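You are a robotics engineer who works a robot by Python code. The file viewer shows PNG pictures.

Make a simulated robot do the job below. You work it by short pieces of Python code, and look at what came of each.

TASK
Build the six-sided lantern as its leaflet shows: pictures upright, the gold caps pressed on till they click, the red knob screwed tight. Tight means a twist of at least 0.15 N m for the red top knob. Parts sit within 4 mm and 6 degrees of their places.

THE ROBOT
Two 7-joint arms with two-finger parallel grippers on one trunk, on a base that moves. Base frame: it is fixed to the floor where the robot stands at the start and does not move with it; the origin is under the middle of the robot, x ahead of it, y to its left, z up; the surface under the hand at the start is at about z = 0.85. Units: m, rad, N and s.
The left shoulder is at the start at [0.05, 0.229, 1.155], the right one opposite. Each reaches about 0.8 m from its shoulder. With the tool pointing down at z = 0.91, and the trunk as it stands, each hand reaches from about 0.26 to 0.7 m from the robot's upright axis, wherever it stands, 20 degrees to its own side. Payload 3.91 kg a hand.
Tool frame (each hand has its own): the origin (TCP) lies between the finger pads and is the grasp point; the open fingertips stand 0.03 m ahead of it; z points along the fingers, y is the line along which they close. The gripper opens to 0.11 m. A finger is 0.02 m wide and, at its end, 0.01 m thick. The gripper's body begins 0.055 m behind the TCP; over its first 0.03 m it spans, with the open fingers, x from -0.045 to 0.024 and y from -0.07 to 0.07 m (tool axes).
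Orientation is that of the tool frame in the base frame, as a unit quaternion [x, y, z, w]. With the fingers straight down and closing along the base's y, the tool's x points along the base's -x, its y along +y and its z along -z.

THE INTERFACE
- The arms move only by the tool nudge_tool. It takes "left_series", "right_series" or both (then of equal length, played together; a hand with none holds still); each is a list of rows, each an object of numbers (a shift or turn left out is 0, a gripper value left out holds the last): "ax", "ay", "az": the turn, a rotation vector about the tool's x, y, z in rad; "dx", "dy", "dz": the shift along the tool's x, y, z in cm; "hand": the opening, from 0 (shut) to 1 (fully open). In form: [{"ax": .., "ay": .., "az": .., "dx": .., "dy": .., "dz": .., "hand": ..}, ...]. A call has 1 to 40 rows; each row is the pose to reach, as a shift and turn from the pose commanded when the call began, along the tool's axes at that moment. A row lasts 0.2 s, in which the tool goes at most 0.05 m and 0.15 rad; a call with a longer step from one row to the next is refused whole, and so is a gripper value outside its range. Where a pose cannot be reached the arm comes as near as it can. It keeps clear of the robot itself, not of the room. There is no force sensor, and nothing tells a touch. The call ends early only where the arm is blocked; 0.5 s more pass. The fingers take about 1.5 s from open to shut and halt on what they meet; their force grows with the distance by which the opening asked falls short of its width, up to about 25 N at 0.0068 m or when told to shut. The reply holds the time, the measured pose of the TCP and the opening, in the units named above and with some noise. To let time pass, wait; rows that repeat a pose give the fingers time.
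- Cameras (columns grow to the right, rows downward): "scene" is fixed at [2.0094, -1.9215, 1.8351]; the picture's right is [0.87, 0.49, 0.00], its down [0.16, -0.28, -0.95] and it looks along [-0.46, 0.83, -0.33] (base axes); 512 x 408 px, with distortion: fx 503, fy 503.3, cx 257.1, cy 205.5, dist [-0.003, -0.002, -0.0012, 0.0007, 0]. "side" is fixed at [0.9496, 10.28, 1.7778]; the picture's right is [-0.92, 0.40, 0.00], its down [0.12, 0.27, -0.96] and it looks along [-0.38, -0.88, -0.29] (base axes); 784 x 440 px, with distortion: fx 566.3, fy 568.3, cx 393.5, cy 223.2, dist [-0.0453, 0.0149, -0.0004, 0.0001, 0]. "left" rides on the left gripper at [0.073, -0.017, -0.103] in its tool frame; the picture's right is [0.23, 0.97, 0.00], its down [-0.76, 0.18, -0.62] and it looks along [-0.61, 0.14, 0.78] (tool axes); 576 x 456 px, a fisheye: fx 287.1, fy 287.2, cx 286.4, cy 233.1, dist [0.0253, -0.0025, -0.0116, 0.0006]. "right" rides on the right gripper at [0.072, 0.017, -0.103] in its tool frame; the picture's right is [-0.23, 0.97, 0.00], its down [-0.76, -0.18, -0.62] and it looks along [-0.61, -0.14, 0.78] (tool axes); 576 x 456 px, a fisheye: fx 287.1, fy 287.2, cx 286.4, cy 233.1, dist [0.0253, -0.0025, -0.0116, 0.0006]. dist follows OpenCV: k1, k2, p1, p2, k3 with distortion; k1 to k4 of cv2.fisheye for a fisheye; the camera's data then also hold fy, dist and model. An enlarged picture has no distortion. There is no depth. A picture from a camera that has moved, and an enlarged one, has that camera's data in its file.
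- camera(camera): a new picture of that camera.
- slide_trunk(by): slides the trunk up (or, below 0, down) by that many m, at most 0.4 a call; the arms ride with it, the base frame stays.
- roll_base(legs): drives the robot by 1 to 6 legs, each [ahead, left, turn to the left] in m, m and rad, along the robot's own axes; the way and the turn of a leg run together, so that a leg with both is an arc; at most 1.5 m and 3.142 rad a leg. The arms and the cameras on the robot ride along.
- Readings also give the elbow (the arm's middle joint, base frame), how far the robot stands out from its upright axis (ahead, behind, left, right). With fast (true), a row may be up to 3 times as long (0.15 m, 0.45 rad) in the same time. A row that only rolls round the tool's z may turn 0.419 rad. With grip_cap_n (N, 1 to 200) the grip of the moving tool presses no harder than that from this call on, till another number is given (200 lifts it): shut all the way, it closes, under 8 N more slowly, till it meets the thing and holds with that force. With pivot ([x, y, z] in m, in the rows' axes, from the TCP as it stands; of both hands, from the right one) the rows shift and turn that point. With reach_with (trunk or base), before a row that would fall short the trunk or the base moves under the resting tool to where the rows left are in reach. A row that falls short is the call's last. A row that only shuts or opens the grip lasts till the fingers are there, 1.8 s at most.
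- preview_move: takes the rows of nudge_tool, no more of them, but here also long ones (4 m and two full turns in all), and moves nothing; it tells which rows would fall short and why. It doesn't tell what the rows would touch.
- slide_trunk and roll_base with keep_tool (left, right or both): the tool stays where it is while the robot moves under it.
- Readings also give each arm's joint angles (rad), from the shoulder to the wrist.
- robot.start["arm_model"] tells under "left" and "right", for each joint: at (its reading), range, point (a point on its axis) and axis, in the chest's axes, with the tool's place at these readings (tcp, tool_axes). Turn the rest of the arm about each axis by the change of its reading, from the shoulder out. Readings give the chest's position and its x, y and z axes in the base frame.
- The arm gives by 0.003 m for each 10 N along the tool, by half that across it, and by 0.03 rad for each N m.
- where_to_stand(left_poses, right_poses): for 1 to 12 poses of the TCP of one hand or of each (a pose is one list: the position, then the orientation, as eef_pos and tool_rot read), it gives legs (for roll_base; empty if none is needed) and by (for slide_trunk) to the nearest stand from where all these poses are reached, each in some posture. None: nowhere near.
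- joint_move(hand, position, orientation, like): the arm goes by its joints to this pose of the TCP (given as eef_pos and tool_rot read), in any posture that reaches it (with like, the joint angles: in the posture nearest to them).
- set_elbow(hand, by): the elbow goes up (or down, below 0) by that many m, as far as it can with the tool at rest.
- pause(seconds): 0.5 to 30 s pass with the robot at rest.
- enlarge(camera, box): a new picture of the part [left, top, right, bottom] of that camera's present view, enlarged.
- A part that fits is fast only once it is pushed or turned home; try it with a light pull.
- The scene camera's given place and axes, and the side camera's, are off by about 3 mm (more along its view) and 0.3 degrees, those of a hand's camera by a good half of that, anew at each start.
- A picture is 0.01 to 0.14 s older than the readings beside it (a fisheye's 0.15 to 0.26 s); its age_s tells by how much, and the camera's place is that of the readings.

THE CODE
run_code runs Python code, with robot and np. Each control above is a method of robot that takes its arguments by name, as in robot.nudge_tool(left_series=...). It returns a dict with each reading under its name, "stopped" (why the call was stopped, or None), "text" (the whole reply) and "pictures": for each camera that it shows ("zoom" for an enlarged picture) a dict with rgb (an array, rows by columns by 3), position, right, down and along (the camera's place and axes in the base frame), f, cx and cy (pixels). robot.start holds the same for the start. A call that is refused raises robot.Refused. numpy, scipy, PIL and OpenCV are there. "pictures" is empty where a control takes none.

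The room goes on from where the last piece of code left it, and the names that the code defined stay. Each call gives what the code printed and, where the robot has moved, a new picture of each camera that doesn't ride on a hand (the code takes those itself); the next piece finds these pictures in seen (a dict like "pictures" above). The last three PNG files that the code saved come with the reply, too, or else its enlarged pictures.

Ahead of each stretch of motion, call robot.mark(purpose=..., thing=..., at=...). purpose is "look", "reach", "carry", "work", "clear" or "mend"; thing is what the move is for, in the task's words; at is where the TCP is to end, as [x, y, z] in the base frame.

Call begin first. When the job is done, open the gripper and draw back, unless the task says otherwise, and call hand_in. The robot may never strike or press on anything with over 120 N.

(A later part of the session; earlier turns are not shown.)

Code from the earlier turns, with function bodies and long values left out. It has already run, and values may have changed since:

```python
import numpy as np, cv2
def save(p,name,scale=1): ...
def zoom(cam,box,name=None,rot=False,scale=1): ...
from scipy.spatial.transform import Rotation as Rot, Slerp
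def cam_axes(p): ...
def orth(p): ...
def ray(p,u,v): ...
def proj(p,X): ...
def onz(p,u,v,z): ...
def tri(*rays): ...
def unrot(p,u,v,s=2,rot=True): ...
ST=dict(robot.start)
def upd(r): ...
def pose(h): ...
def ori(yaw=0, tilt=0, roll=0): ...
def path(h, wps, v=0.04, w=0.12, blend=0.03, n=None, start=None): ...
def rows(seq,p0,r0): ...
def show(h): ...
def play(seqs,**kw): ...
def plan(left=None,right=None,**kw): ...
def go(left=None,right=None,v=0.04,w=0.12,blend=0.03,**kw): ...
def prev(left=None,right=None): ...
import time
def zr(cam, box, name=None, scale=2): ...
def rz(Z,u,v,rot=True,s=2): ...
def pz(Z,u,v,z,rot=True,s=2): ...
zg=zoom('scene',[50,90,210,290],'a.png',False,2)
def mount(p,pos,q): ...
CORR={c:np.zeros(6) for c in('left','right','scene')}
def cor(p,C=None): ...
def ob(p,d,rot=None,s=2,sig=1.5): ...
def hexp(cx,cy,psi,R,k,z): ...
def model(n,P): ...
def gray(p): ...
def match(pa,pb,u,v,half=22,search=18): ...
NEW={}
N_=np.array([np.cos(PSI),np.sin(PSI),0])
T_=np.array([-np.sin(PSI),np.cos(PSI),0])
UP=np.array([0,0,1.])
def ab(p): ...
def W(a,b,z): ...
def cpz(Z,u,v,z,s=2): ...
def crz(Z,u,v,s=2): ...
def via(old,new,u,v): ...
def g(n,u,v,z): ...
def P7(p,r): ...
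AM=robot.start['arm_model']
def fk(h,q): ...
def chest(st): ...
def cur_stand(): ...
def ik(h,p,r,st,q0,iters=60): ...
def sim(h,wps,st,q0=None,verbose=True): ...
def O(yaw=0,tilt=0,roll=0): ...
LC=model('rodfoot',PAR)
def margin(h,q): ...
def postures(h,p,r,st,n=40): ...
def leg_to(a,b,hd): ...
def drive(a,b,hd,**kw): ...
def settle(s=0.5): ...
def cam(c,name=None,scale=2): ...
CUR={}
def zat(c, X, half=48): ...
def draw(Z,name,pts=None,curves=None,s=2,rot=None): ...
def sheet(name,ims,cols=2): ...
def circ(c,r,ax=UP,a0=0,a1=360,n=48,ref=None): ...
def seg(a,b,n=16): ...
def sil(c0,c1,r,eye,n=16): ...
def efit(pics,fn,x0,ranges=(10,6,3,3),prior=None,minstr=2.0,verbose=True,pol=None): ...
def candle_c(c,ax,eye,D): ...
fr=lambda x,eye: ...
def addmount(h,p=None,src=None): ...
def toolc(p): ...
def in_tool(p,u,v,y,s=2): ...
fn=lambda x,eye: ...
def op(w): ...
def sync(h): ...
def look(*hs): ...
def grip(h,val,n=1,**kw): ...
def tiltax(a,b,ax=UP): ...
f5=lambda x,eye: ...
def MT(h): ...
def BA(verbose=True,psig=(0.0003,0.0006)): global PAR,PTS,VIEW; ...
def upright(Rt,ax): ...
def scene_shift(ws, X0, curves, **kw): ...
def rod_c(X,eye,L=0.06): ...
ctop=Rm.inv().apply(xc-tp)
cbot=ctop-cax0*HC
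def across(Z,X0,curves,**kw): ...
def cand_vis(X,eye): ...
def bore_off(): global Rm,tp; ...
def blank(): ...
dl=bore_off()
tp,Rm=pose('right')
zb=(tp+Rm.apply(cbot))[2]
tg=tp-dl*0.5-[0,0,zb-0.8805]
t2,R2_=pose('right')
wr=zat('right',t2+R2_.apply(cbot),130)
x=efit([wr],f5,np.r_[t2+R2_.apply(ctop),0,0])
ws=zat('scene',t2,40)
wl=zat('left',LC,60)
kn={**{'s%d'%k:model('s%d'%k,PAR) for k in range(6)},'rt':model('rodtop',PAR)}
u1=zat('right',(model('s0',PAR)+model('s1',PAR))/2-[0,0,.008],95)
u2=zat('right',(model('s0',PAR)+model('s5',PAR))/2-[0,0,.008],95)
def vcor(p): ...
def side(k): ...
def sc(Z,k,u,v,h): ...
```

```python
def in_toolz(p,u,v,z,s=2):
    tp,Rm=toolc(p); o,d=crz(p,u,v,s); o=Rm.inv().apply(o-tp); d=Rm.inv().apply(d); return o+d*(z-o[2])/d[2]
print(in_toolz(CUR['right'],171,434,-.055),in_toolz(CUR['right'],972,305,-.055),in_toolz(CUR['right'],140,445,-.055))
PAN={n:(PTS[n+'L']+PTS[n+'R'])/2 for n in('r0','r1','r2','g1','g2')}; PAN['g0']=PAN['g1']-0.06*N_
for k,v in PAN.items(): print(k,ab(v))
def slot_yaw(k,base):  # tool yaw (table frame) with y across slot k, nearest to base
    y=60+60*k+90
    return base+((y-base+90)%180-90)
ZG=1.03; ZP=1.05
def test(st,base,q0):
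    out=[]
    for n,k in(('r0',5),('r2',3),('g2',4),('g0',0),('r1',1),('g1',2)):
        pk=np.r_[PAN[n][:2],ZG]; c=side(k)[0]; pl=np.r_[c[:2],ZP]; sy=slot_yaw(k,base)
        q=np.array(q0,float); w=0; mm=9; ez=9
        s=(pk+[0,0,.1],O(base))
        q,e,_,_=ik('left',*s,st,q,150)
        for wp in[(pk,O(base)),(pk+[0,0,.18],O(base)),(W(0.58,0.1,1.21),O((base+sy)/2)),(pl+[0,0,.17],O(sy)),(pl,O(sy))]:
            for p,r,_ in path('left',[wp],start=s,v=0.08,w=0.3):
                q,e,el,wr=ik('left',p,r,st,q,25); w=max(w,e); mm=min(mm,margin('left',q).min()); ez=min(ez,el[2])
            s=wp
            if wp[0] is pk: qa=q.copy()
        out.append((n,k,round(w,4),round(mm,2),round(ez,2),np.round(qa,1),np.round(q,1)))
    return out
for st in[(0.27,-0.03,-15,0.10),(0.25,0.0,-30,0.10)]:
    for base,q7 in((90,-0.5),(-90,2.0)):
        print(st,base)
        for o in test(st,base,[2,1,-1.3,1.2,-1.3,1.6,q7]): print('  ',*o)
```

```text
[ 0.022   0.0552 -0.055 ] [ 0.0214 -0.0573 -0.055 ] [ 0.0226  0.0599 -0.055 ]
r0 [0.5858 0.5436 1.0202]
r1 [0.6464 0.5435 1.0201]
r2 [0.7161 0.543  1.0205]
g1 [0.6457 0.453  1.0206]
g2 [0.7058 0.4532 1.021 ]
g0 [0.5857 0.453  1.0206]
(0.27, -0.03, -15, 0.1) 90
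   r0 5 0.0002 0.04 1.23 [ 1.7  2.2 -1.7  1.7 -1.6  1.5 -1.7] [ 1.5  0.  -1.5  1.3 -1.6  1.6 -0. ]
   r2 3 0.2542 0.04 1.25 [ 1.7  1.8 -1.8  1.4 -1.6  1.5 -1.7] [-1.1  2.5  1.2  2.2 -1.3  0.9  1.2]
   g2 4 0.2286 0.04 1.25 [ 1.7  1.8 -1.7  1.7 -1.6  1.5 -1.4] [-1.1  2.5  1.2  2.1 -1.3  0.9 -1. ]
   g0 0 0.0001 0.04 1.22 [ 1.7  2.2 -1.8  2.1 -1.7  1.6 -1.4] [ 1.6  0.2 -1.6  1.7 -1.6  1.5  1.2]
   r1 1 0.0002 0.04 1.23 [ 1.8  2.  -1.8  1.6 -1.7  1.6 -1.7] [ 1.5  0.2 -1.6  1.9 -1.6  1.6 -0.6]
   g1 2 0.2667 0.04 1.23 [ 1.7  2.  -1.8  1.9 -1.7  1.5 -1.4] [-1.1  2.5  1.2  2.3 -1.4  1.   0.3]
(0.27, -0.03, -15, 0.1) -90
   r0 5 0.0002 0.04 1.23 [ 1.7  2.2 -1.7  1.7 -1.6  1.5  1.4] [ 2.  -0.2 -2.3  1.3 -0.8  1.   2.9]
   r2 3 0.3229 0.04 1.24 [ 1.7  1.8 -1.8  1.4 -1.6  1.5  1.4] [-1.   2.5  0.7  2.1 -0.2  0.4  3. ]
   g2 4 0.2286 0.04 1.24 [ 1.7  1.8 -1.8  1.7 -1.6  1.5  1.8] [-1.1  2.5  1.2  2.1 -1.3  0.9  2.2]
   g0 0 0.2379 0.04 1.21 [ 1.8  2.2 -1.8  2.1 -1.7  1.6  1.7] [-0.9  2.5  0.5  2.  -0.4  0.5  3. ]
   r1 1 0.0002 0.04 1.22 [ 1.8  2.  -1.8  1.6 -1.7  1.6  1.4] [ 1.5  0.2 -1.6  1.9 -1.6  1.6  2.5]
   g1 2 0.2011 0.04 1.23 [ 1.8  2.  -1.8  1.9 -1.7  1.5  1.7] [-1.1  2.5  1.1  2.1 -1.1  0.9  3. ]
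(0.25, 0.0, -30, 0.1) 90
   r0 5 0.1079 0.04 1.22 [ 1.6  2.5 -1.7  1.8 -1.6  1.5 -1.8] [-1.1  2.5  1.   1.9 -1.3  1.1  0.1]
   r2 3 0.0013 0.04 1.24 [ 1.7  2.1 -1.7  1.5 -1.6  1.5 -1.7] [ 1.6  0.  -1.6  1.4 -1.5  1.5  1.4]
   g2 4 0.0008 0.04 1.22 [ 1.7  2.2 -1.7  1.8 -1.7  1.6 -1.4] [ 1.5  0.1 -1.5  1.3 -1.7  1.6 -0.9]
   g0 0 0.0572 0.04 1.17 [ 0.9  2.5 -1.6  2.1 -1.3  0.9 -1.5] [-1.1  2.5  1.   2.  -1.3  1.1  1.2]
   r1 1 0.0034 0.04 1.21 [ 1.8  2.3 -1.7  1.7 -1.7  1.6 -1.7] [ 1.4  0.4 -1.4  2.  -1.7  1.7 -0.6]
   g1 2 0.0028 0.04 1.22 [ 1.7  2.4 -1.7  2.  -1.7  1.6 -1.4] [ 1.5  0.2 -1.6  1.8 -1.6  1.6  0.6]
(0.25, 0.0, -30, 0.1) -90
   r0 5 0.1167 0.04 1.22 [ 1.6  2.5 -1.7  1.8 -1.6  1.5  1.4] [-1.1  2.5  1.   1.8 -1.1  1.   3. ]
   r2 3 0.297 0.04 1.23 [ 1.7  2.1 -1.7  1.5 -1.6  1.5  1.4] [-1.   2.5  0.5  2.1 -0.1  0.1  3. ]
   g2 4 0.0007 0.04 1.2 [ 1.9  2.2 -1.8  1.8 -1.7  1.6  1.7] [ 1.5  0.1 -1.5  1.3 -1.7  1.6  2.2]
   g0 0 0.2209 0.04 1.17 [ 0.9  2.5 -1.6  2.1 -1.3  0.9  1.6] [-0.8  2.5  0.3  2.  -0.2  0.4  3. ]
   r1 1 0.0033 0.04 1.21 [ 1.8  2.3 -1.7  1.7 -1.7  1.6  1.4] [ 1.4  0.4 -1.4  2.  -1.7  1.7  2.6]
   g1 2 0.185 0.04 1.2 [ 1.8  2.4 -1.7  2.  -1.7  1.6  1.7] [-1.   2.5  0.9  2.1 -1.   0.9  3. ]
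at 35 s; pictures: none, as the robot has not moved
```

```python
st=cur_stand(); tp,Rm=pose('right'); zt=Rm.apply([0,0,1.])
wr_=[(tp,Rm,op(0.06)),(tp-0.06*zt+[0,0,0.02],Rm),(W(0.60,-0.42,1.07),O(65,30,180)),(W(0.64,-0.60,1.11),O(-90,0),op(0.03))]
qR=sim('right',wr_[1:],st)
SA=(0.15,0.50,0,0.08); SB=(0.15,-0.21,0,0.08); ZG=1.027
def carry(h,st): return W(st[0]+0.35,st[1]+(0.21 if h=='left' else -0.21),1.12)
def pick_wps(h,n,base): 
    pk=np.r_[PAN[n][:2],ZG]; return [(pk+[0,0,.07],O(base)),(pk,O(base)),(pk+[0,0,.05],O(base)),(W(0.52,ab(pk)[1],1.10),O(base)),(carry(h,SA),O(base))]
def place_wps(h,k,base,hi=0.05):
    c=side(k)[0]; pl=np.r_[c[:2],1.05]; sy=slot_yaw(k,base); return [(pl+[0,0,hi],O(sy)),(pl,O(sy)),(pl+[0,0,.1],O(sy)),(carry(h,SB)+[0,0,.03],O(base))]
print('left'); qL=sim('left',pick_wps('left','r0',90),SA); qL=sim('left',place_wps('left',0,90),SB,qL); qL=sim('left',pick_wps('left','r2',90),SA,qL); qL=sim('left',place_wps('left',2,90),SB,qL); qL=sim('left',pick_wps('left','g1',90),SA,qL); qL=sim('left',place_wps('left',1,90),SB,qL)
print('right'); qR=sim('right',pick_wps('right','r1',-90),SA,qR); qR=sim('right',place_wps('right',4,-90),SB,qR); qR=sim('right',pick_wps('right','g0',-90),SA,qR); qR=sim('right',place_wps('right',5,-90,.18),SB,qR); qR=sim('right',pick_wps('right','g2',-90),SA,qR); qR=sim('right',place_wps('right',3,-90),SB,qR)
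```

```text
[ 0.49 -0.38  1.09]
right to [ 0.6  -0.42  1.07] err 0.0000 worst 0.0002 q [ 2.2   0.64 -1.86  2.37  1.7  -0.85 -2.53] elb [ 0.55 -0.8   1.31] wr [ 0.56 -0.51  1.23]
right to [ 0.64 -0.6   1.11] err 0.0842 worst 0.0842 q [ 1.62  0.77 -1.07  2.28  1.92 -1.97 -2.96] elb [ 0.57 -0.83  1.18] wr [ 0.58 -0.55  1.3 ]
left
left to [0.586 0.544 1.097] err 0.0001 worst 0.0001 q [ 1.61  0.39 -1.45  1.71 -1.52  1.7  -0.24] elb [0.49 0.83 1.25] wr [0.59 0.54 1.29]
left to [0.586 0.544 1.027] err 0.0000 worst 0.0000 q [ 1.5   0.39 -1.54  1.72 -1.64  1.59 -0.25] elb [0.49 0.83 1.21] wr [0.59 0.54 1.22]
left to [0.586 0.544 1.077] err 0.0002 worst 0.0002 q [ 1.58  0.39 -1.48  1.72 -1.55  1.67 -0.24] elb [0.49 0.83 1.24] wr [0.59 0.54 1.27]
left to [0.52  0.544 1.1  ] err 0.0000 worst 0.0000 q [ 1.61  0.43 -1.43  1.96 -1.48  1.7  -0.03] elb [0.49 0.84 1.25] wr [0.52 0.54 1.29]
left to [0.5  0.71 1.12] err 0.0001 worst 0.0001 q [ 1.62  1.   -1.34  2.21 -1.39  1.77 -0.34] elb [0.38 0.98 1.25] wr [0.5  0.71 1.31]
left to [ 0.661 -0.148  1.1  ] err 0.0001 worst 0.0001 q [ 1.62  0.34 -1.47  1.39 -1.54  1.69  0.54] elb [0.5  0.1  1.25] wr [ 0.66 -0.15  1.29]
left to [ 0.661 -0.148  1.05 ] err 0.0001 worst 0.0001 q [ 1.55  0.34 -1.52  1.41 -1.6   1.61  0.54] elb [0.5  0.1  1.23] wr [ 0.66 -0.15  1.24]
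left to [ 0.661 -0.148  1.15 ] err 0.0001 worst 0.0001 q [ 1.7   0.32 -1.43  1.35 -1.48  1.78  0.53] elb [0.5  0.1  1.28] wr [ 0.66 -0.15  1.34]
left to [ 0.5  -0.    1.15] err 0.0001 worst 0.0001 q [ 1.65  0.98 -1.27  2.18 -1.32  1.84 -0.33] elb [0.39 0.27 1.25] wr [ 0.5  -0.    1.34]
left to [0.716 0.543 1.097] err 0.0000 worst 0.0002 q [ 1.61  0.16 -1.44  1.03 -1.61  1.71 -0.7 ] elb [0.51 0.76 1.25] wr [0.72 0.54 1.29]
left to [0.716 0.543 1.027] err 0.0000 worst 0.0000 q [ 1.5   0.16 -1.49  1.04 -1.67  1.59 -0.7 ] elb [0.51 0.76 1.21] wr [0.72 0.54 1.22]
left to [0.716 0.543 1.077] err 0.0001 worst 0.0001 q [ 1.57  0.16 -1.45  1.04 -1.63  1.67 -0.7 ] elb [0.51 0.76 1.24] wr [0.72 0.54 1.27]
left to [0.52  0.543 1.1  ] err 0.0002 worst 0.0002 q [ 1.57  0.42 -1.38  1.95 -1.5   1.74 -0.03] elb [0.49 0.84 1.24] wr [0.52 0.54 1.29]
left to [0.5  0.71 1.12] err 0.0001 worst 0.0001 q [ 1.56  0.99 -1.28  2.21 -1.4   1.8  -0.34] elb [0.39 0.98 1.24] wr [0.5  0.71 1.31]
left to [ 0.55  -0.212  1.1  ] err 0.0001 worst 0.0001 q [ 1.58  0.26 -1.4   1.74 -1.53  1.74 -0.09] elb [0.5  0.08 1.24] wr [ 0.55 -0.21  1.29]
left to [ 0.55  -0.212  1.05 ] err 0.0002 worst 0.0002 q [ 1.5   0.27 -1.47  1.76 -1.63  1.66 -0.09] elb [0.5  0.08 1.21] wr [ 0.55 -0.21  1.24]
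left to [ 0.55  -0.212  1.15 ] err 0.0001 worst 0.0001 q [ 1.66  0.25 -1.34  1.7  -1.45  1.81 -0.09] elb [0.5  0.08 1.27] wr [ 0.55 -0.21  1.34]
left to [ 0.5  -0.    1.15] err 0.0002 worst 0.0002 q [ 1.59  0.97 -1.2   2.18 -1.34  1.88 -0.32] elb [0.39 0.26 1.25] wr [ 0.5  -0.    1.34]
left to [0.646 0.453 1.097] err 0.0000 worst 0.0002 q [ 1.59  0.03 -1.41  1.19 -1.62  1.72 -0.41] elb [0.51 0.72 1.24] wr [0.65 0.45 1.29]
left to [0.646 0.453 1.027] err 0.0000 worst 0.0000 q [ 1.47  0.04 -1.48  1.21 -1.69  1.62 -0.41] elb [0.51 0.72 1.21] wr [0.65 0.45 1.22]
left to [0.646 0.453 1.077] err 0.0001 worst 0.0001 q [ 1.55  0.03 -1.43  1.21 -1.64  1.69 -0.4 ] elb [0.51 0.72 1.23] wr [0.65 0.45 1.27]
left to [0.52  0.453 1.1  ] err 0.0001 worst 0.0001 q [ 1.56  0.13 -1.38  1.73 -1.55  1.76  0.03] elb [0.51 0.75 1.23] wr [0.52 0.45 1.29]
left to [0.5  0.71 1.12] err 0.0001 worst 0.0001 q [ 1.51  0.98 -1.22  2.21 -1.42  1.83 -0.33] elb [0.39 0.98 1.23] wr [0.5  0.71 1.31]
left to [ 0.587 -0.148  1.1  ] err 0.0001 worst 0.0001 q [ 1.51  0.42 -1.32  1.73 -1.59  1.8  -1.31] elb [0.49 0.13 1.22] wr [ 0.59 -0.15  1.29]
left to [ 0.587 -0.148  1.05 ] err 0.0002 worst 0.0002 q [ 1.43  0.44 -1.38  1.75 -1.67  1.72 -1.32] elb [0.49 0.13 1.2 ] wr [ 0.59 -0.15  1.24]
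left to [ 0.587 -0.148  1.15 ] err 0.0001 worst 0.0001 q [ 1.6   0.4  -1.27  1.69 -1.51  1.88 -1.31] elb [0.49 0.12 1.25] wr [ 0.59 -0.15  1.34]
left to [ 0.5  -0.    1.15] err 0.0000 worst 0.0000 q [ 1.57  0.96 -1.18  2.18 -1.34  1.89 -0.32] elb [0.39 0.26 1.24] wr [ 0.5  -0.    1.34]
right
right to [0.646 0.544 1.097] err 0.2275 worst 0.2275 q [ 1.6   0.4  -1.49  1.49  1.64 -1.63 -2.96] elb [0.49 0.18 1.19] wr [0.65 0.42 1.27]
right to [0.646 0.544 1.027] err 0.2139 worst 0.2388 q [ 1.83  0.35 -1.92  1.55  1.62 -1.29 -2.96] elb [0.49 0.17 1.24] wr [0.63 0.44 1.24]
right to [0.646 0.544 1.077] err 0.2153 worst 0.2346 q [ 1.92  0.34 -1.92  1.56  1.74 -1.33 -2.96] elb [0.49 0.17 1.27] wr [0.63 0.44 1.27]
right to [0.52  0.544 1.1  ] err 0.0710 worst 0.1980 q [ 1.44  0.21 -1.26  1.78  1.51 -1.86 -2.96] elb [0.5  0.21 1.28] wr [0.53 0.51 1.29]
right to [0.5  0.29 1.12] err 0.0868 worst 0.0868 q [ 1.44  0.78 -1.09  2.38  1.74 -1.97 -2.96] elb [0.43 0.06 1.21] wr [0.44 0.35 1.31]
right to [ 0.661 -0.276  1.1  ] err 0.0001 worst 0.0001 q [ 1.48  0.32 -1.25  1.4   1.43 -1.84 -2.61] elb [ 0.5  -0.52  1.21] wr [ 0.66 -0.28  1.29]
right to [ 0.661 -0.276  1.05 ] err 0.0001 worst 0.0001 q [ 1.39  0.33 -1.29  1.42  1.37 -1.76 -2.62] elb [ 0.5  -0.52  1.19] wr [ 0.66 -0.28  1.24]
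right to [ 0.661 -0.276  1.15 ] err 0.0001 worst 0.0001 q [ 1.56  0.29 -1.21  1.36  1.48 -1.92 -2.62] elb [ 0.5  -0.51  1.24] wr [ 0.66 -0.28  1.34]
right to [ 0.5  -0.42  1.15] err 0.0859 worst 0.0859 q [ 1.52  0.79 -1.07  2.35  1.83 -1.97 -2.96] elb [ 0.43 -0.65  1.23] wr [ 0.44 -0.37  1.34]
right to [0.586 0.453 1.097] err 0.1590 worst 0.1590 q [ 1.62  0.61 -1.49  1.87  1.67 -1.65 -2.96] elb [0.47 0.12 1.19] wr [0.58 0.39 1.28]
right to [0.586 0.453 1.027] err 0.1056 worst 0.1648 q [ 1.61  0.47 -1.68  1.94  1.4  -1.48 -2.96] elb [0.48 0.16 1.32] wr [0.55 0.43 1.22]
right to [0.586 0.453 1.077] err 0.1348 worst 0.1571 q [ 1.67  0.56 -1.59  1.9   1.54 -1.62 -2.96] elb [0.46 0.14 1.33] wr [0.55 0.42 1.26]
right to [0.52  0.453 1.1  ] err 0.0599 worst 0.1354 q [ 1.38  0.45 -1.19  2.03  1.55 -1.92 -2.96] elb [0.48 0.15 1.26] wr [0.5  0.44 1.29]
right to [0.5  0.29 1.12] err 0.0868 worst 0.0868 q [ 1.44  0.78 -1.09  2.38  1.74 -1.97 -2.96] elb [0.43 0.06 1.21] wr [0.44 0.35 1.31]
right to [ 0.698 -0.212  1.23 ] err 0.1622 worst 0.1622 q [ 1.68  0.16 -1.15  1.55  1.58 -1.97 -2.96] elb [ 0.51 -0.47  1.28] wr [ 0.56 -0.2   1.4 ]
right to [ 0.698 -0.212  1.05 ] err 0.2002 worst 0.2859 q [ 1.7   0.39 -1.7   1.6   1.37 -1.41 -2.96] elb [ 0.48 -0.53  1.33] wr [ 0.63 -0.28  1.25]
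right to [ 0.698 -0.212  1.15 ] err 0.1717 worst 0.2899 q [ 1.74  0.32 -1.52  1.57  1.56 -1.65 -2.96] elb [ 0.48 -0.51  1.35] wr [ 0.59 -0.23  1.32]
right to [ 0.5  -0.42  1.15] err 0.0859 worst 0.2371 q [ 1.52  0.79 -1.07  2.35  1.83 -1.97 -2.96] elb [ 0.43 -0.65  1.23] wr [ 0.44 -0.37  1.34]
right to [0.706 0.453 1.097] err 0.2781 worst 0.2781 q [ 1.64  0.65 -1.49  1.62  1.46 -1.63 -2.96] elb [0.45 0.1  1.3 ] wr [0.64 0.33 1.29]
right to [0.706 0.453 1.027] err 0.3208 worst 0.3384 q [ 2.08  0.63 -2.12  1.7   1.43 -1.22 -2.96] elb [0.42 0.13 1.4 ] wr [0.63 0.32 1.28]
right to [0.706 0.453 1.077] err 0.2669 worst 0.3387 q [ 1.85  0.61 -1.78  1.67  1.43 -1.42 -2.96] elb [0.45 0.12 1.35] wr [0.63 0.35 1.29]
right to [0.52  0.453 1.1  ] err 0.0685 worst 0.2905 q [ 1.65  0.49 -1.47  2.03  1.7  -1.67 -2.96] elb [0.48 0.15 1.18] wr [0.51 0.43 1.29]
right to [0.5  0.29 1.12] err 0.0868 worst 0.0868 q [ 1.44  0.78 -1.09  2.38  1.74 -1.97 -2.96] elb [0.43 0.06 1.21] wr [0.44 0.35 1.31]
right to [ 0.587 -0.276  1.1  ] err 0.0000 worst 0.3089 q [ 2.39  0.15 -2.44  1.74 -0.69  0.96 -1.7 ] elb [ 0.42 -0.47  1.45] wr [ 0.59 -0.28  1.29]
right to [ 0.587 -0.276  1.05 ] err 0.0002 worst 0.0002 q [ 2.3   0.1  -2.49  1.76 -0.74  0.84 -1.66] elb [ 0.44 -0.46  1.43] wr [ 0.59 -0.28  1.24]
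right to [ 0.587 -0.276  1.15 ] err 0.0001 worst 0.0001 q [ 2.46  0.18 -2.39  1.7  -0.64  1.09 -1.73] elb [ 0.4  -0.48  1.46] wr [ 0.59 -0.28  1.34]
right to [ 0.5  -0.42  1.15] err 0.0000 worst 0.0000 q [ 2.71  0.72 -2.53  2.18 -0.92  1.17 -0.65] elb [ 0.32 -0.63  1.45] wr [ 0.5  -0.42  1.34]
at 35 s; pictures: none, as the robot has not moved
```

```python
st=cur_stand(); tp,Rm=pose('right'); zt=Rm.apply([0,0,1.])
wr_=[(tp-0.06*zt+[0,0,0.02],Rm),(W(0.62,-0.42,1.06),O(10,30,180)),(W(0.66,-0.58,1.10),O(90,0),op(0.03))]
qR=sim('right',wr_,st)
print('right'); qR=sim('right',pick_wps('right','r1',90),SA,qR); qR=sim('right',place_wps('right',4,90),SB,qR); qR=sim('right',pick_wps('right','g0',90),SA,qR); qR=sim('right',place_wps('right',5,90,.18),SB,qR); qR=sim('right',pick_wps('right','g2',90),SA,qR); qR=sim('right',place_wps('right',3,90),SB,qR)
r=prev(right=wr_)
```

```text
right to [ 0.586 -0.26   0.977] err 0.0000 worst 0.0000 q [ 1.66  0.03 -1.89  2.24  0.43 -1.22 -1.44] elb [ 0.64 -0.62  1.18] wr [ 0.49 -0.38  1.09]
right to [ 0.62 -0.42  1.06] err 0.0002 worst 0.0002 q [ 1.88  0.38 -1.55  2.32  1.36 -1.59 -1.35] elb [ 0.62 -0.72  1.25] wr [ 0.53 -0.44  1.22]
right to [ 0.66 -0.58  1.1 ] err 0.0000 worst 0.0002 q [ 1.89  0.86 -1.48  2.04  1.91 -1.76 -0.34] elb [ 0.54 -0.85  1.23] wr [ 0.66 -0.58  1.29]
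right
right to [0.646 0.544 1.097] err 0.0000 worst 0.0001 q [ 1.72  0.04 -1.61  1.2   1.72 -1.59 -0.42] elb [0.51 0.28 1.28] wr [0.65 0.54 1.29]
right to [0.646 0.544 1.027] err 0.0000 worst 0.0000 q [ 1.61  0.05 -1.68  1.22  1.64 -1.48 -0.4 ] elb [0.51 0.28 1.24] wr [0.65 0.54 1.22]
right to [0.646 0.544 1.077] err 0.0001 worst 0.0001 q [ 1.68  0.05 -1.63  1.21  1.7  -1.56 -0.41] elb [0.51 0.28 1.27] wr [0.65 0.54 1.27]
right to [0.52  0.544 1.1  ] err 0.0001 worst 0.0001 q [ 1.75  0.15 -1.58  1.74  1.75 -1.56  0.01] elb [0.5  0.24 1.29] wr [0.52 0.54 1.29]
right to [0.5  0.29 1.12] err 0.0002 worst 0.0002 q [ 1.79  1.01 -1.54  2.21  1.8  -1.67 -0.36] elb [0.38 0.02 1.27] wr [0.5  0.29 1.31]
right to [ 0.661 -0.276  1.1  ] err 0.0001 worst 0.0001 q [ 1.74  0.35 -1.64  1.4   1.73 -1.58  0.52] elb [ 0.49 -0.53  1.28] wr [ 0.66 -0.28  1.29]
right to [ 0.661 -0.276  1.05 ] err 0.0001 worst 0.0002 q [ 1.66  0.35 -1.69  1.42  1.67 -1.5   0.53] elb [ 0.5  -0.53  1.26] wr [ 0.66 -0.28  1.24]
right to [ 0.661 -0.276  1.15 ] err 0.0001 worst 0.0001 q [ 1.82  0.33 -1.6   1.36  1.79 -1.67  0.51] elb [ 0.49 -0.52  1.31] wr [ 0.66 -0.28  1.34]
right to [ 0.5  -0.42  1.15] err 0.0001 worst 0.0001 q [ 1.82  1.   -1.47  2.18  1.86 -1.75 -0.36] elb [ 0.38 -0.69  1.28] wr [ 0.5  -0.42  1.34]
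right to [0.586 0.453 1.097] err 0.0001 worst 0.0002 q [ 1.71  0.4  -1.57  1.71  1.7  -1.6  -0.26] elb [0.49 0.17 1.27] wr [0.59 0.45 1.29]
right to [0.586 0.453 1.027] err 0.0000 worst 0.0000 q [ 1.6   0.4  -1.66  1.73  1.58 -1.49 -0.25] elb [0.49 0.17 1.24] wr [0.59 0.45 1.22]
right to [0.586 0.453 1.077] err 0.0002 worst 0.0002 q [ 1.68  0.4  -1.6   1.72  1.67 -1.57 -0.25] elb [0.49 0.17 1.27] wr [0.59 0.45 1.27]
right to [0.52  0.453 1.1  ] err 0.0000 worst 0.0000 q [ 1.73  0.45 -1.55  1.96  1.73 -1.59 -0.05] elb [0.48 0.15 1.28] wr [0.52 0.45 1.29]
right to [0.5  0.29 1.12] err 0.0001 worst 0.0001 q [ 1.77  1.01 -1.51  2.21  1.79 -1.69 -0.36] elb [0.38 0.02 1.27] wr [0.5  0.29 1.31]
right to [ 0.698 -0.212  1.23 ] err 0.0000 worst 0.0002 q [ 1.9  -0.01 -1.51  0.8   1.78 -1.84 -0.72] elb [ 0.49 -0.41  1.34] wr [ 0.7  -0.21  1.42]
right to [ 0.698 -0.212  1.05 ] err 0.0001 worst 0.0001 q [ 1.62  0.09 -1.64  1.06  1.64 -1.54 -0.61] elb [ 0.51 -0.45  1.25] wr [ 0.7  -0.21  1.24]
right to [ 0.698 -0.212  1.15 ] err 0.0001 worst 0.0001 q [ 1.78  0.06 -1.56  0.98  1.73 -1.7  -0.64] elb [ 0.5  -0.44  1.3 ] wr [ 0.7  -0.21  1.34]
right to [ 0.5  -0.42  1.15] err 0.0001 worst 0.0001 q [ 1.83  1.   -1.48  2.18  1.87 -1.74 -0.36] elb [ 0.38 -0.69  1.28] wr [ 0.5  -0.42  1.34]
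right to [0.706 0.453 1.097] err 0.0000 worst 0.0002 q [ 1.68  0.2  -1.59  1.1   1.67 -1.63 -0.66] elb [0.51 0.23 1.27] wr [0.71 0.45 1.29]
right to [0.706 0.453 1.027] err 0.0000 worst 0.0000 q [ 1.58  0.2  -1.64  1.12  1.61 -1.51 -0.66] elb [0.51 0.23 1.23] wr [0.71 0.45 1.22]
right to [0.706 0.453 1.077] err 0.0001 worst 0.0001 q [ 1.65  0.2  -1.6   1.12  1.65 -1.59 -0.66] elb [0.51 0.23 1.26] wr [0.71 0.45 1.27]
right to [0.52  0.453 1.1  ] err 0.0002 worst 0.0002 q [ 1.72  0.45 -1.55  1.96  1.73 -1.6  -0.05] elb [0.48 0.15 1.28] wr [0.52 0.45 1.29]
right to [0.5  0.29 1.12] err 0.0001 worst 0.0001 q [ 1.76  1.01 -1.5   2.21  1.79 -1.69 -0.36] elb [0.38 0.02 1.27] wr [0.5  0.29 1.31]
right to [ 0.587 -0.276  1.1  ] err 0.0001 worst 0.0001 q [ 1.67  0.46 -1.52  1.74  1.68 -1.65 -1.33] elb [ 0.49 -0.56  1.26] wr [ 0.59 -0.28  1.29]
right to [ 0.587 -0.276  1.05 ] err 0.0002 worst 0.0002 q [ 1.59  0.46 -1.58  1.76  1.59 -1.57 -1.32] elb [ 0.49 -0.56  1.24] wr [ 0.59 -0.28  1.24]
right to [ 0.587 -0.276  1.15 ] err 0.0001 worst 0.0001 q [ 1.75  0.44 -1.46  1.7   1.76 -1.73 -1.34] elb [ 0.48 -0.55  1.29] wr [ 0.59 -0.28  1.34]
right to [ 0.5  -0.42  1.15] err 0.0000 worst 0.0000 q [ 1.83  1.   -1.48  2.18  1.87 -1.74 -0.36] elb [ 0.38 -0.69  1.28] wr [ 0.5  -0.42  1.34]
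every row is in reach
at 35 s; pictures: scene, side
```

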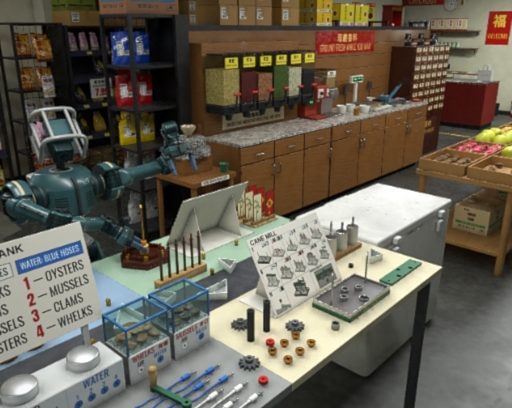

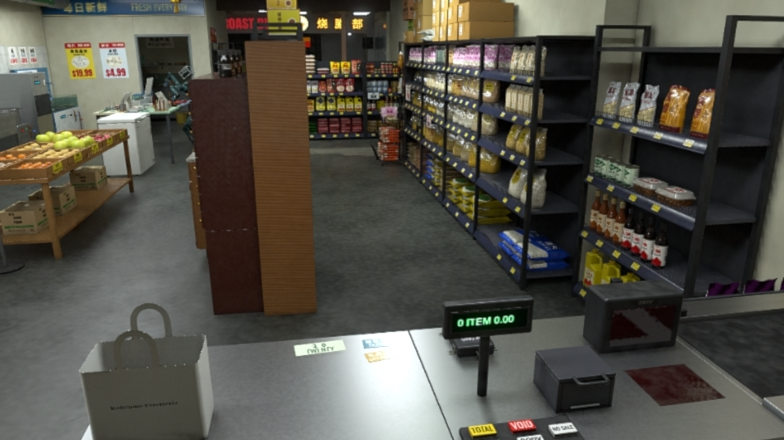

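```python
from scipy.spatial import cKDTree
def boxpts(lo,hi,d=0.006):
    g=np.stack(np.meshgrid(*[np.linspace(l,h_,max(2,int(np.ceil((h_-l)/d))+1)) for l,h_ in zip(lo,hi)],indexing='ij'),-1).reshape(-1,3)
    return g[((np.abs(g-lo)<1e-9)|(np.abs(g-hi)<1e-9)).any(1)]
def cylpts(c,r,z0,z1,d=0.004):
    return np.vstack([circ([c[0],c[1],z],r,n=max(8,int(6.3*r/d))) for z in np.linspace(z0,z1,max(2,int((z1-z0)/d)+1))]+[circ([c[0],c[1],z1],rr,n=max(6,int(6.3*rr/d))) for rr in np.arange(0.001,r,d)])
def WW(P): P=np.array(P); return np.outer(P[:,0],N_)+np.outer(P[:,1],T_)+np.outer(P[:,2],UP)
def handpts(h,o):
    s=1 if h=='right' else -1
    F=[boxpts([-.01,o/2,0.008],[.01,o/2+.0105,.03],.004),boxpts([-.011,o/2,-.055],[.011,o/2+.017,.008])]
    F+=[f*[1,-1,1] for f in F]
    return np.vstack(F+[boxpts([-.024,-.06,-.11],[.024,.06,-.055],.008),boxpts([-.045,-.02,-.10],[-.024,.02,-.058],.008),boxpts([.058,s*.017-.018,-.135],[.097,s*.017+.018,-.092],.008),cylpts([0,0],.042,-.23,-.11,.012)])
OB={}
OB['rod']=cylpts(LC,.004,.878,1.112); OB['candle']=cylpts(LC,.02,.878,.938)
OB['base']=np.vstack([cylpts(model('s%d'%k,PAR),.0094,.878,.8985) for k in range(6)]+[side(k)[0]+np.array([side(k)[1],side(k)[2],UP]).T.dot(boxpts([-.03,-.0073,0],[.03,.0073,.018],.004).T).T for k in range(6)])
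OB['leaflet']=WW([(0.585+0.143*s,b,0.852+0.262*s) for s in np.linspace(0,1,50) for b in np.linspace(-0.064,0.362,70)]+[(0.585+0.11*s+(0.175-0.11*s)*t_,b,0.852+0.2*s*(1-t_)) for s in np.linspace(0,1,20) for t_ in np.linspace(0,1,20) for b in(0.0,0.30)])
for n,v in PAN.items(): c=ab(v); OB[n]=WW(boxpts([c[0]-.002,c[1]-.032,.856],[c[0]+.002,c[1]+.032,1.021],.005))
OB['rack']=WW(boxpts([0.555,0.40,.85],[0.735,0.595,.878],.008))
for k in range(6): OB['post%d'%k]=cylpts(PTS['pt%d'%k],.007,.88,1.041)
OB['block']=WW(boxpts([0.878,-0.35,.85],[0.92,-0.097,.885],.008))
OB['table']=WW(np.array([(a,b,0.851) for a in np.arange(0.476,1.25,0.01) for b in np.arange(-1.0,0.65,0.01)]))
OB['mill']=WW([(1.22+0.05+0.06*s,b,0.852+0.26*s) for s in np.linspace(0,1,30) for b in np.linspace(-0.16,0.24,50)])
TREE={}
def clear(h,wps,o,held=None,skip=(),st=None,q0=None,start=None,top=4,**kw):
    for k,v in OB.items():
        if k not in TREE or TREE[k][0] is not v: TREE[k]=(v,cKDTree(v))
    st=st or cur_stand(); q=np.array(ST[h+'_joint angles'] if q0 is None else q0,float); best={}; worst=0; mm=9
    c,Rc=chest(st); sh=c+Rc.apply(AM[h]['point'][1])
    seq=path(h,wps,start=start,**kw); prevp=start or pose(h)
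    for i,(p,r,hd) in enumerate(seq):
        if hd is not None: o=hd*0.11
        q,e,el,wr=ik(h,p,r,st,q,30); worst=max(worst,e); mm=min(mm,margin(h,q).min()); el=W(*el); wr=W(*wr)
        hp=handpts(h,o); groups={'hand':(np.vstack([p+r.apply(hp),(p+prevp[0])/2+Slerp([0,1],Rot.concatenate([prevp[1],r]))(0.5).apply(hp)]),0),'arm':(np.vstack([seg(sh,el,15),seg(el,wr,15)]),0.05)}
        if held is not None: groups['held']=(np.vstack([p+r.apply(held),(p+prevp[0])/2+r.apply(held)]),0)
        prevp=(p,r)
        for gname,(P,rad) in groups.items():
            for k in OB:
                if k in skip or (gname,k) in skip: continue
                d=TREE[k][1].query(P,distance_upper_bound=0.06+rad)[0].min()-rad
                if d<best.get((gname,k),(0.06,))[0]: best[(gname,k)]=(d,i)
    print('rows',len(seq),'ik err %.4f margin %.2f'%(worst,mm),'q',np.round(q,2),' '.join('%s-%s %.0fmm@%d'%(a,b,d*1000,i) for (a,b),(d,i) in sorted(best.items(),key=lambda x:x[1][0])[:top]))
    return q
t0=time.time(); clear('right',wr_,0.06); print(time.time()-t0)
robot.mark(purpose='clear',thing='lantern candle',at=[float(x) for x in wr_[-1][0]])
grip('right',op(0.06)); go(right=wr_,blend=0.03)
robot.mark(purpose='reach',thing='red picture panel',at=[float(x) for x in PAN['r0']+[0,0,.07]])
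r=upd(robot.slide_trunk(by=0.08)); print(r['stopped'],ST['trunk travel left (down, up)']); show('right'); show('left')
cam('scene'); draw(zat('scene',LC+[0,0,.05],32),'a.png',s=1)
```

```text
rows 26 ik err 0.0001 margin 0.16 q [ 1.88  0.86 -1.48  2.04  1.9  -1.76 -0.34] hand-candle 7mm@0 hand-base 22mm@0 hand-rod 24mm@0 hand-table 49mm@0
1.0527970790863037
opening 0.0599 None
right p [ 0.5041 -0.7183  1.0996] z [ 0.0056 -0.0007 -1.    ] y [-0.9704  0.2414 -0.0056] open 0.0299 q [ 1.88  0.86 -1.48  2.04  1.9  -1.76 -0.34] elb [ 0.33 -0.95  1.23]
None [-0.455, 0.048]
right p [ 0.505  -0.7196  1.18  ] z [ 0.004  -0.0019 -1.    ] y [-0.9711  0.2387 -0.0044] open 0.0299 q [ 1.91  0.86 -1.5   2.04  1.92 -1.76 -0.35] elb [ 0.33 -0.95  1.31]
left p [ 0.6119 -0.1054  1.3131] z [ 0.4557 -0.1121 -0.8831] y [0.2394 0.9709 0.0003] open 0.1101 q [ 1.87  1.52 -0.96  1.92 -1.42  1.97 -2.72] elb [0.38 0.05 1.25]
at 43 s; pictures: scene, side, a.png
```

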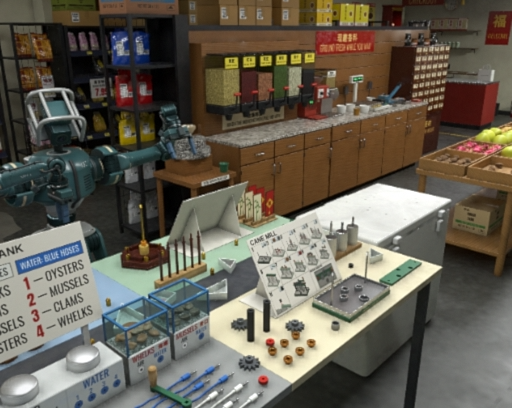

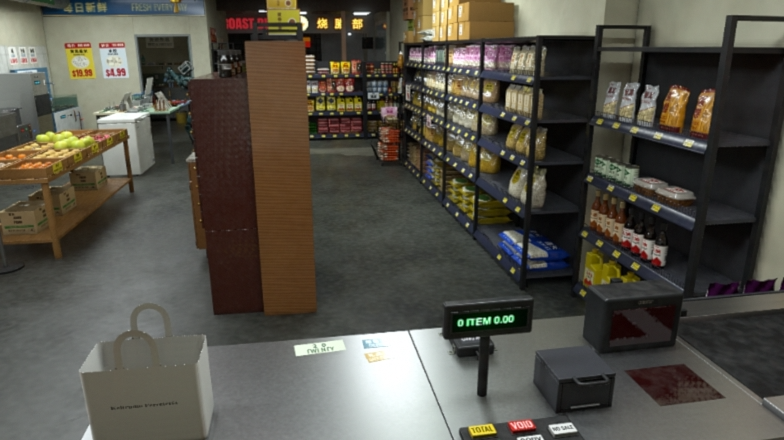

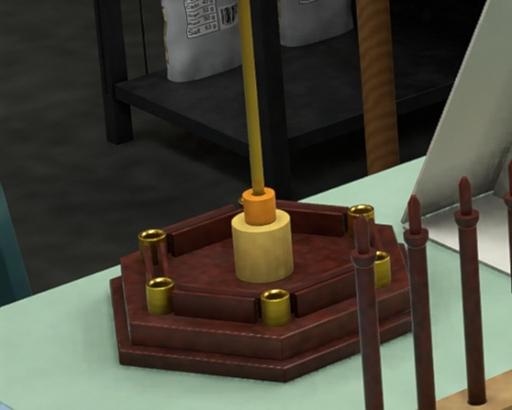

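```python
look(); Sx=cam('scene')
for nm,(u,v) in dict(leg=(163,237)).items(): print(nm,ab(onz(cor(Sx),u,v,0)))
for z in(0.7,0.8,0.9): print(z,[np.round(ab(cpz(zg,u,v,z)),2) for u,v in((610,335),(770,378),(945,338))])
zq=zoom('side',[130,70,250,170],'b.png',False,1)
draw(CUR['right'],'a.png',s=1.5)
```

```text
leg [-1.1864  1.2083 -0.    ]
0.7 [array([-1.01,  1.03,  0.7 ]), array([-0.53,  1.05,  0.7 ]), array([-0.49,  1.48,  0.7 ])]
0.8 [array([-0.71,  0.82,  0.8 ]), array([-0.28,  0.84,  0.8 ]), array([-0.24,  1.23,  0.8 ])]
0.9 [array([-0.41,  0.6 ,  0.9 ]), array([-0.02,  0.62,  0.9 ]), array([0.02, 0.98, 0.9 ])]
at 44 s; pictures: scene, side, b.png, a.png
```

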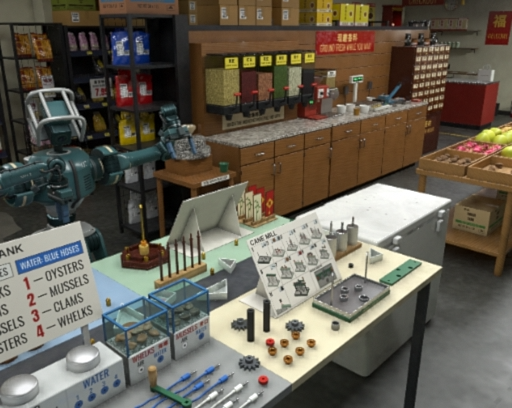

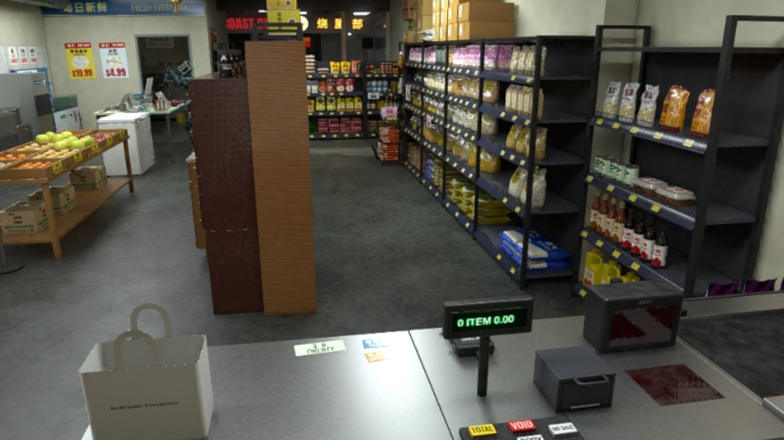

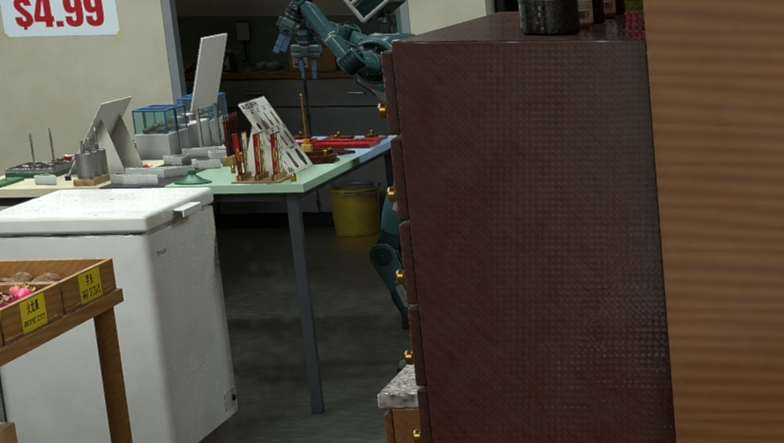

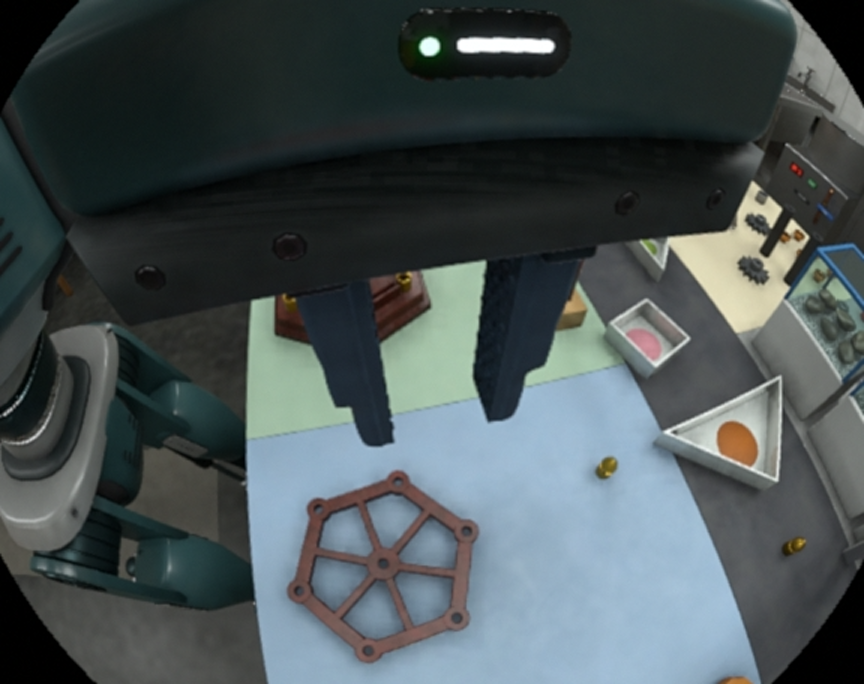

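```python
o,d=ray(zq,370,255); X=o+d*((-0.28-o@T_)/(d@T_)); print('knee',ab(X)); o,d=ray(zq,317,410); print('leg',ab(o+d*((0.57-o@T_)/(d@T_))))
uf=zat('right',model('fc',PAR),85)
def frame_c(c,psi,eye,D,ax=UP):
    Rr,rh,rb,rc=D; Ru=Rot.align_vectors([ax],[UP])[0]; out=[circ(c,rh,ax,n=20),circ(c,rc,ax,n=30)]
    for k in range(6):
        a=psi+np.radians(30+60*k); e=Ru.apply([np.cos(a),np.sin(a),0]); out+=[circ(c+Rr*e,rh,ax,n=16),circ(c+Rr*e,rb,ax,-85,85,16,ref=e)]
    return out
ff=lambda x,eye: frame_c(x[:3],x[3],eye,[0.0851,*x[4:]])
xf=efit([uf,NEW['zk']],ff,np.r_[model('fc',PAR),PAR['fpsi'],.0045,.012,.015],ranges=(8,5,3,2)); draw(uf,'a.png',curves=ff(xf,cor(uf)['position']))
uc=zat('right',PTS['c6'],48)
r=drive(0.15,0.50,0)
```

```text
knee [ 0.4401 -0.28    0.4594]
leg [ 0.5325  0.57   -0.005 ]
efit [ 0.4591 -0.7096  0.8632  0.451   0.0048  0.0117  0.0158] n 481 med 0.48 in 0.75
leg [-0.13   0.901 -0.009] stopped None stand [ 0.153  0.505 -0.127  0.079] [0.2705, 0.4564, -0.24] [0.43, 0.295, 0.597, 0.511]
at 52 s; pictures: scene, side, a.png
```

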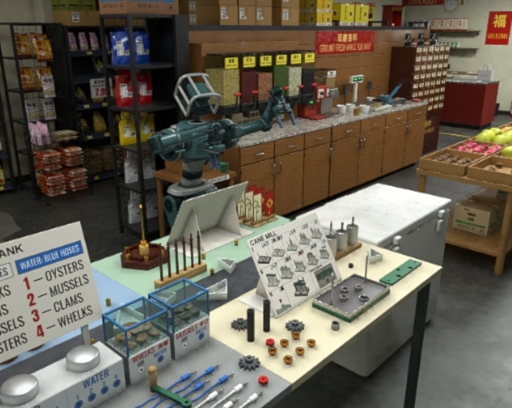

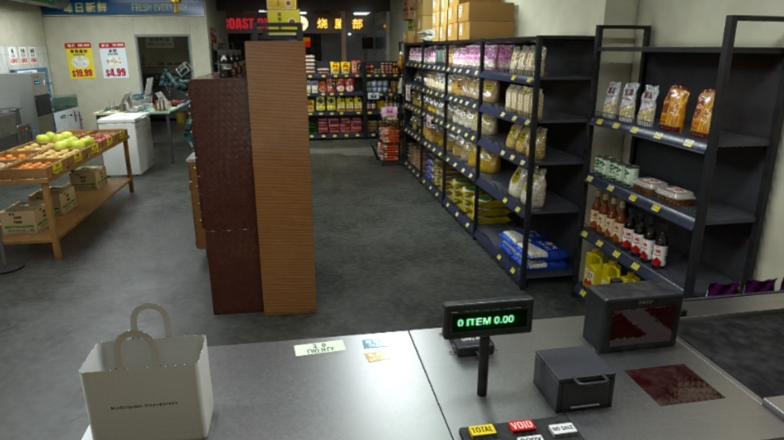

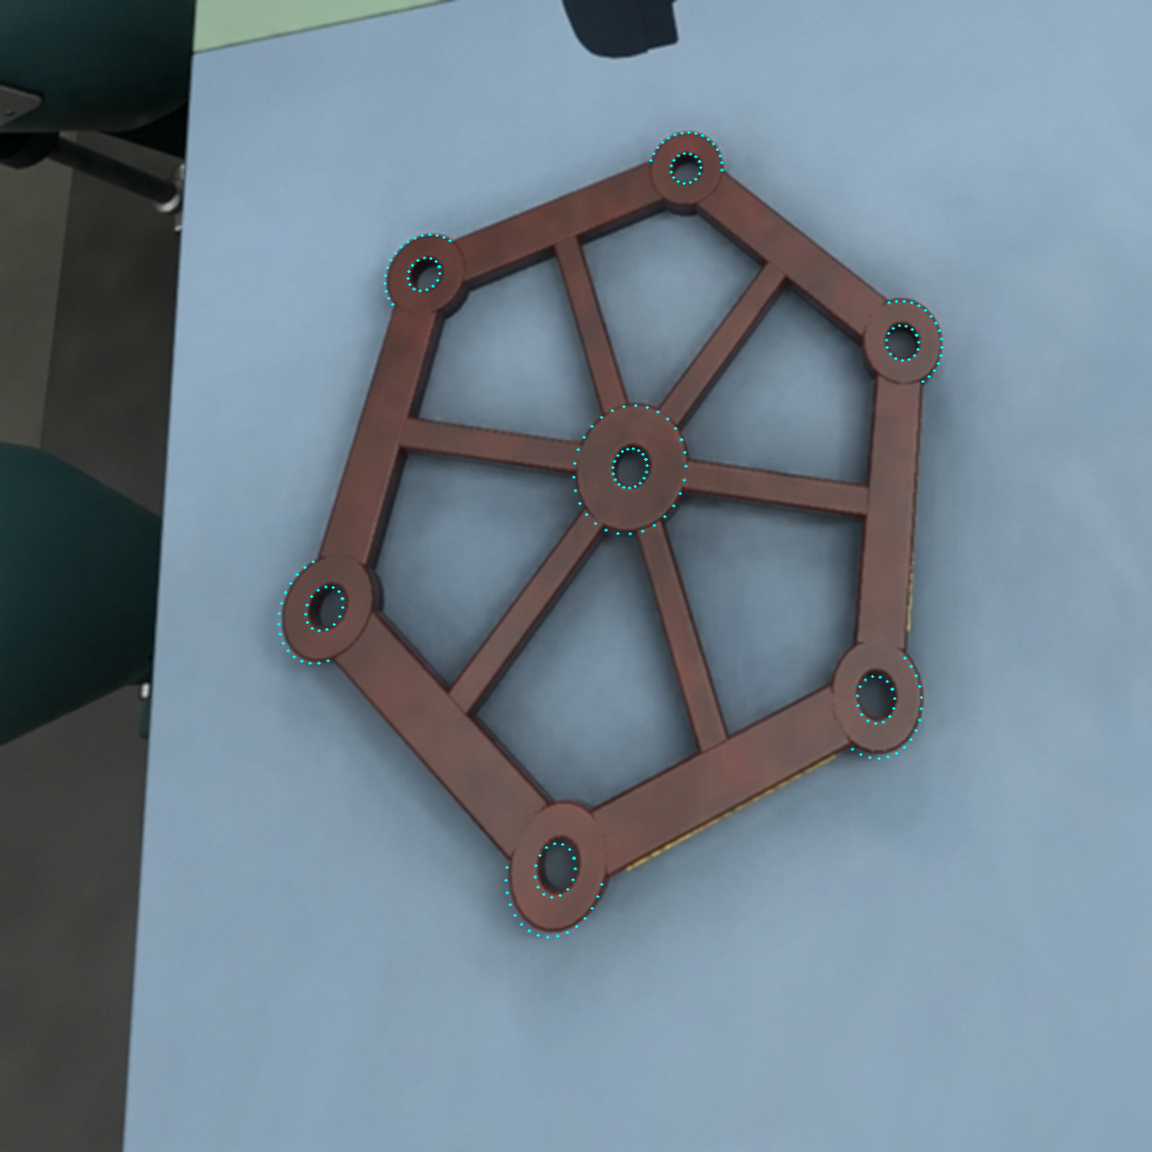

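```python
sync('left'); sync('right')
hov=np.r_[PAN['r0'][:2],1.075]
lw=[(hov+[0,0,.04],O(90),op(0.028)),(hov,O(90),None,0.02)]
clear('left',lw,0.11); r=prev(lw)
robot.mark(purpose='reach',thing='red picture panel',at=[float(x) for x in np.r_[hov[:2],ZG]])
go(lw); look(); print('err',pose('left')[0]-hov,(O(90).inv()*pose('left')[1]).as_rotvec())
known={k:v for k,v in PTS.items() if k[0] in'rg' and k[1].isdigit()}
p1=zat('left',PAN['r0']-[0,0,.02],130); draw(p1,'a.png',known)
p2=zat('right',PAN['g1']-[0,0,.08],130); draw(p2,'b.png',known)
```

```text
rows 18 ik err 0.0001 margin 0.04 q [ 1.55  0.38 -1.45  1.72 -1.57  1.69 -0.23] hand-r0 27mm@17 hand-r1 42mm@17 hand-g0 55mm@17
every row is in reach
left p [0.6999 0.3903 1.0753] z [-0.0019 -0.004  -1.    ] y [-0.9721  0.2344  0.0009] open 0.0279 q [ 1.71  0.38 -1.64  1.71 -1.44  1.53 -0.24] elb [0.68 0.69 1.27]
err [ 0.001  -0.0001  0.0002] [ 0.0019  0.005  -0.005 ]
at 57 s; pictures: scene, side, a.png, b.png
```

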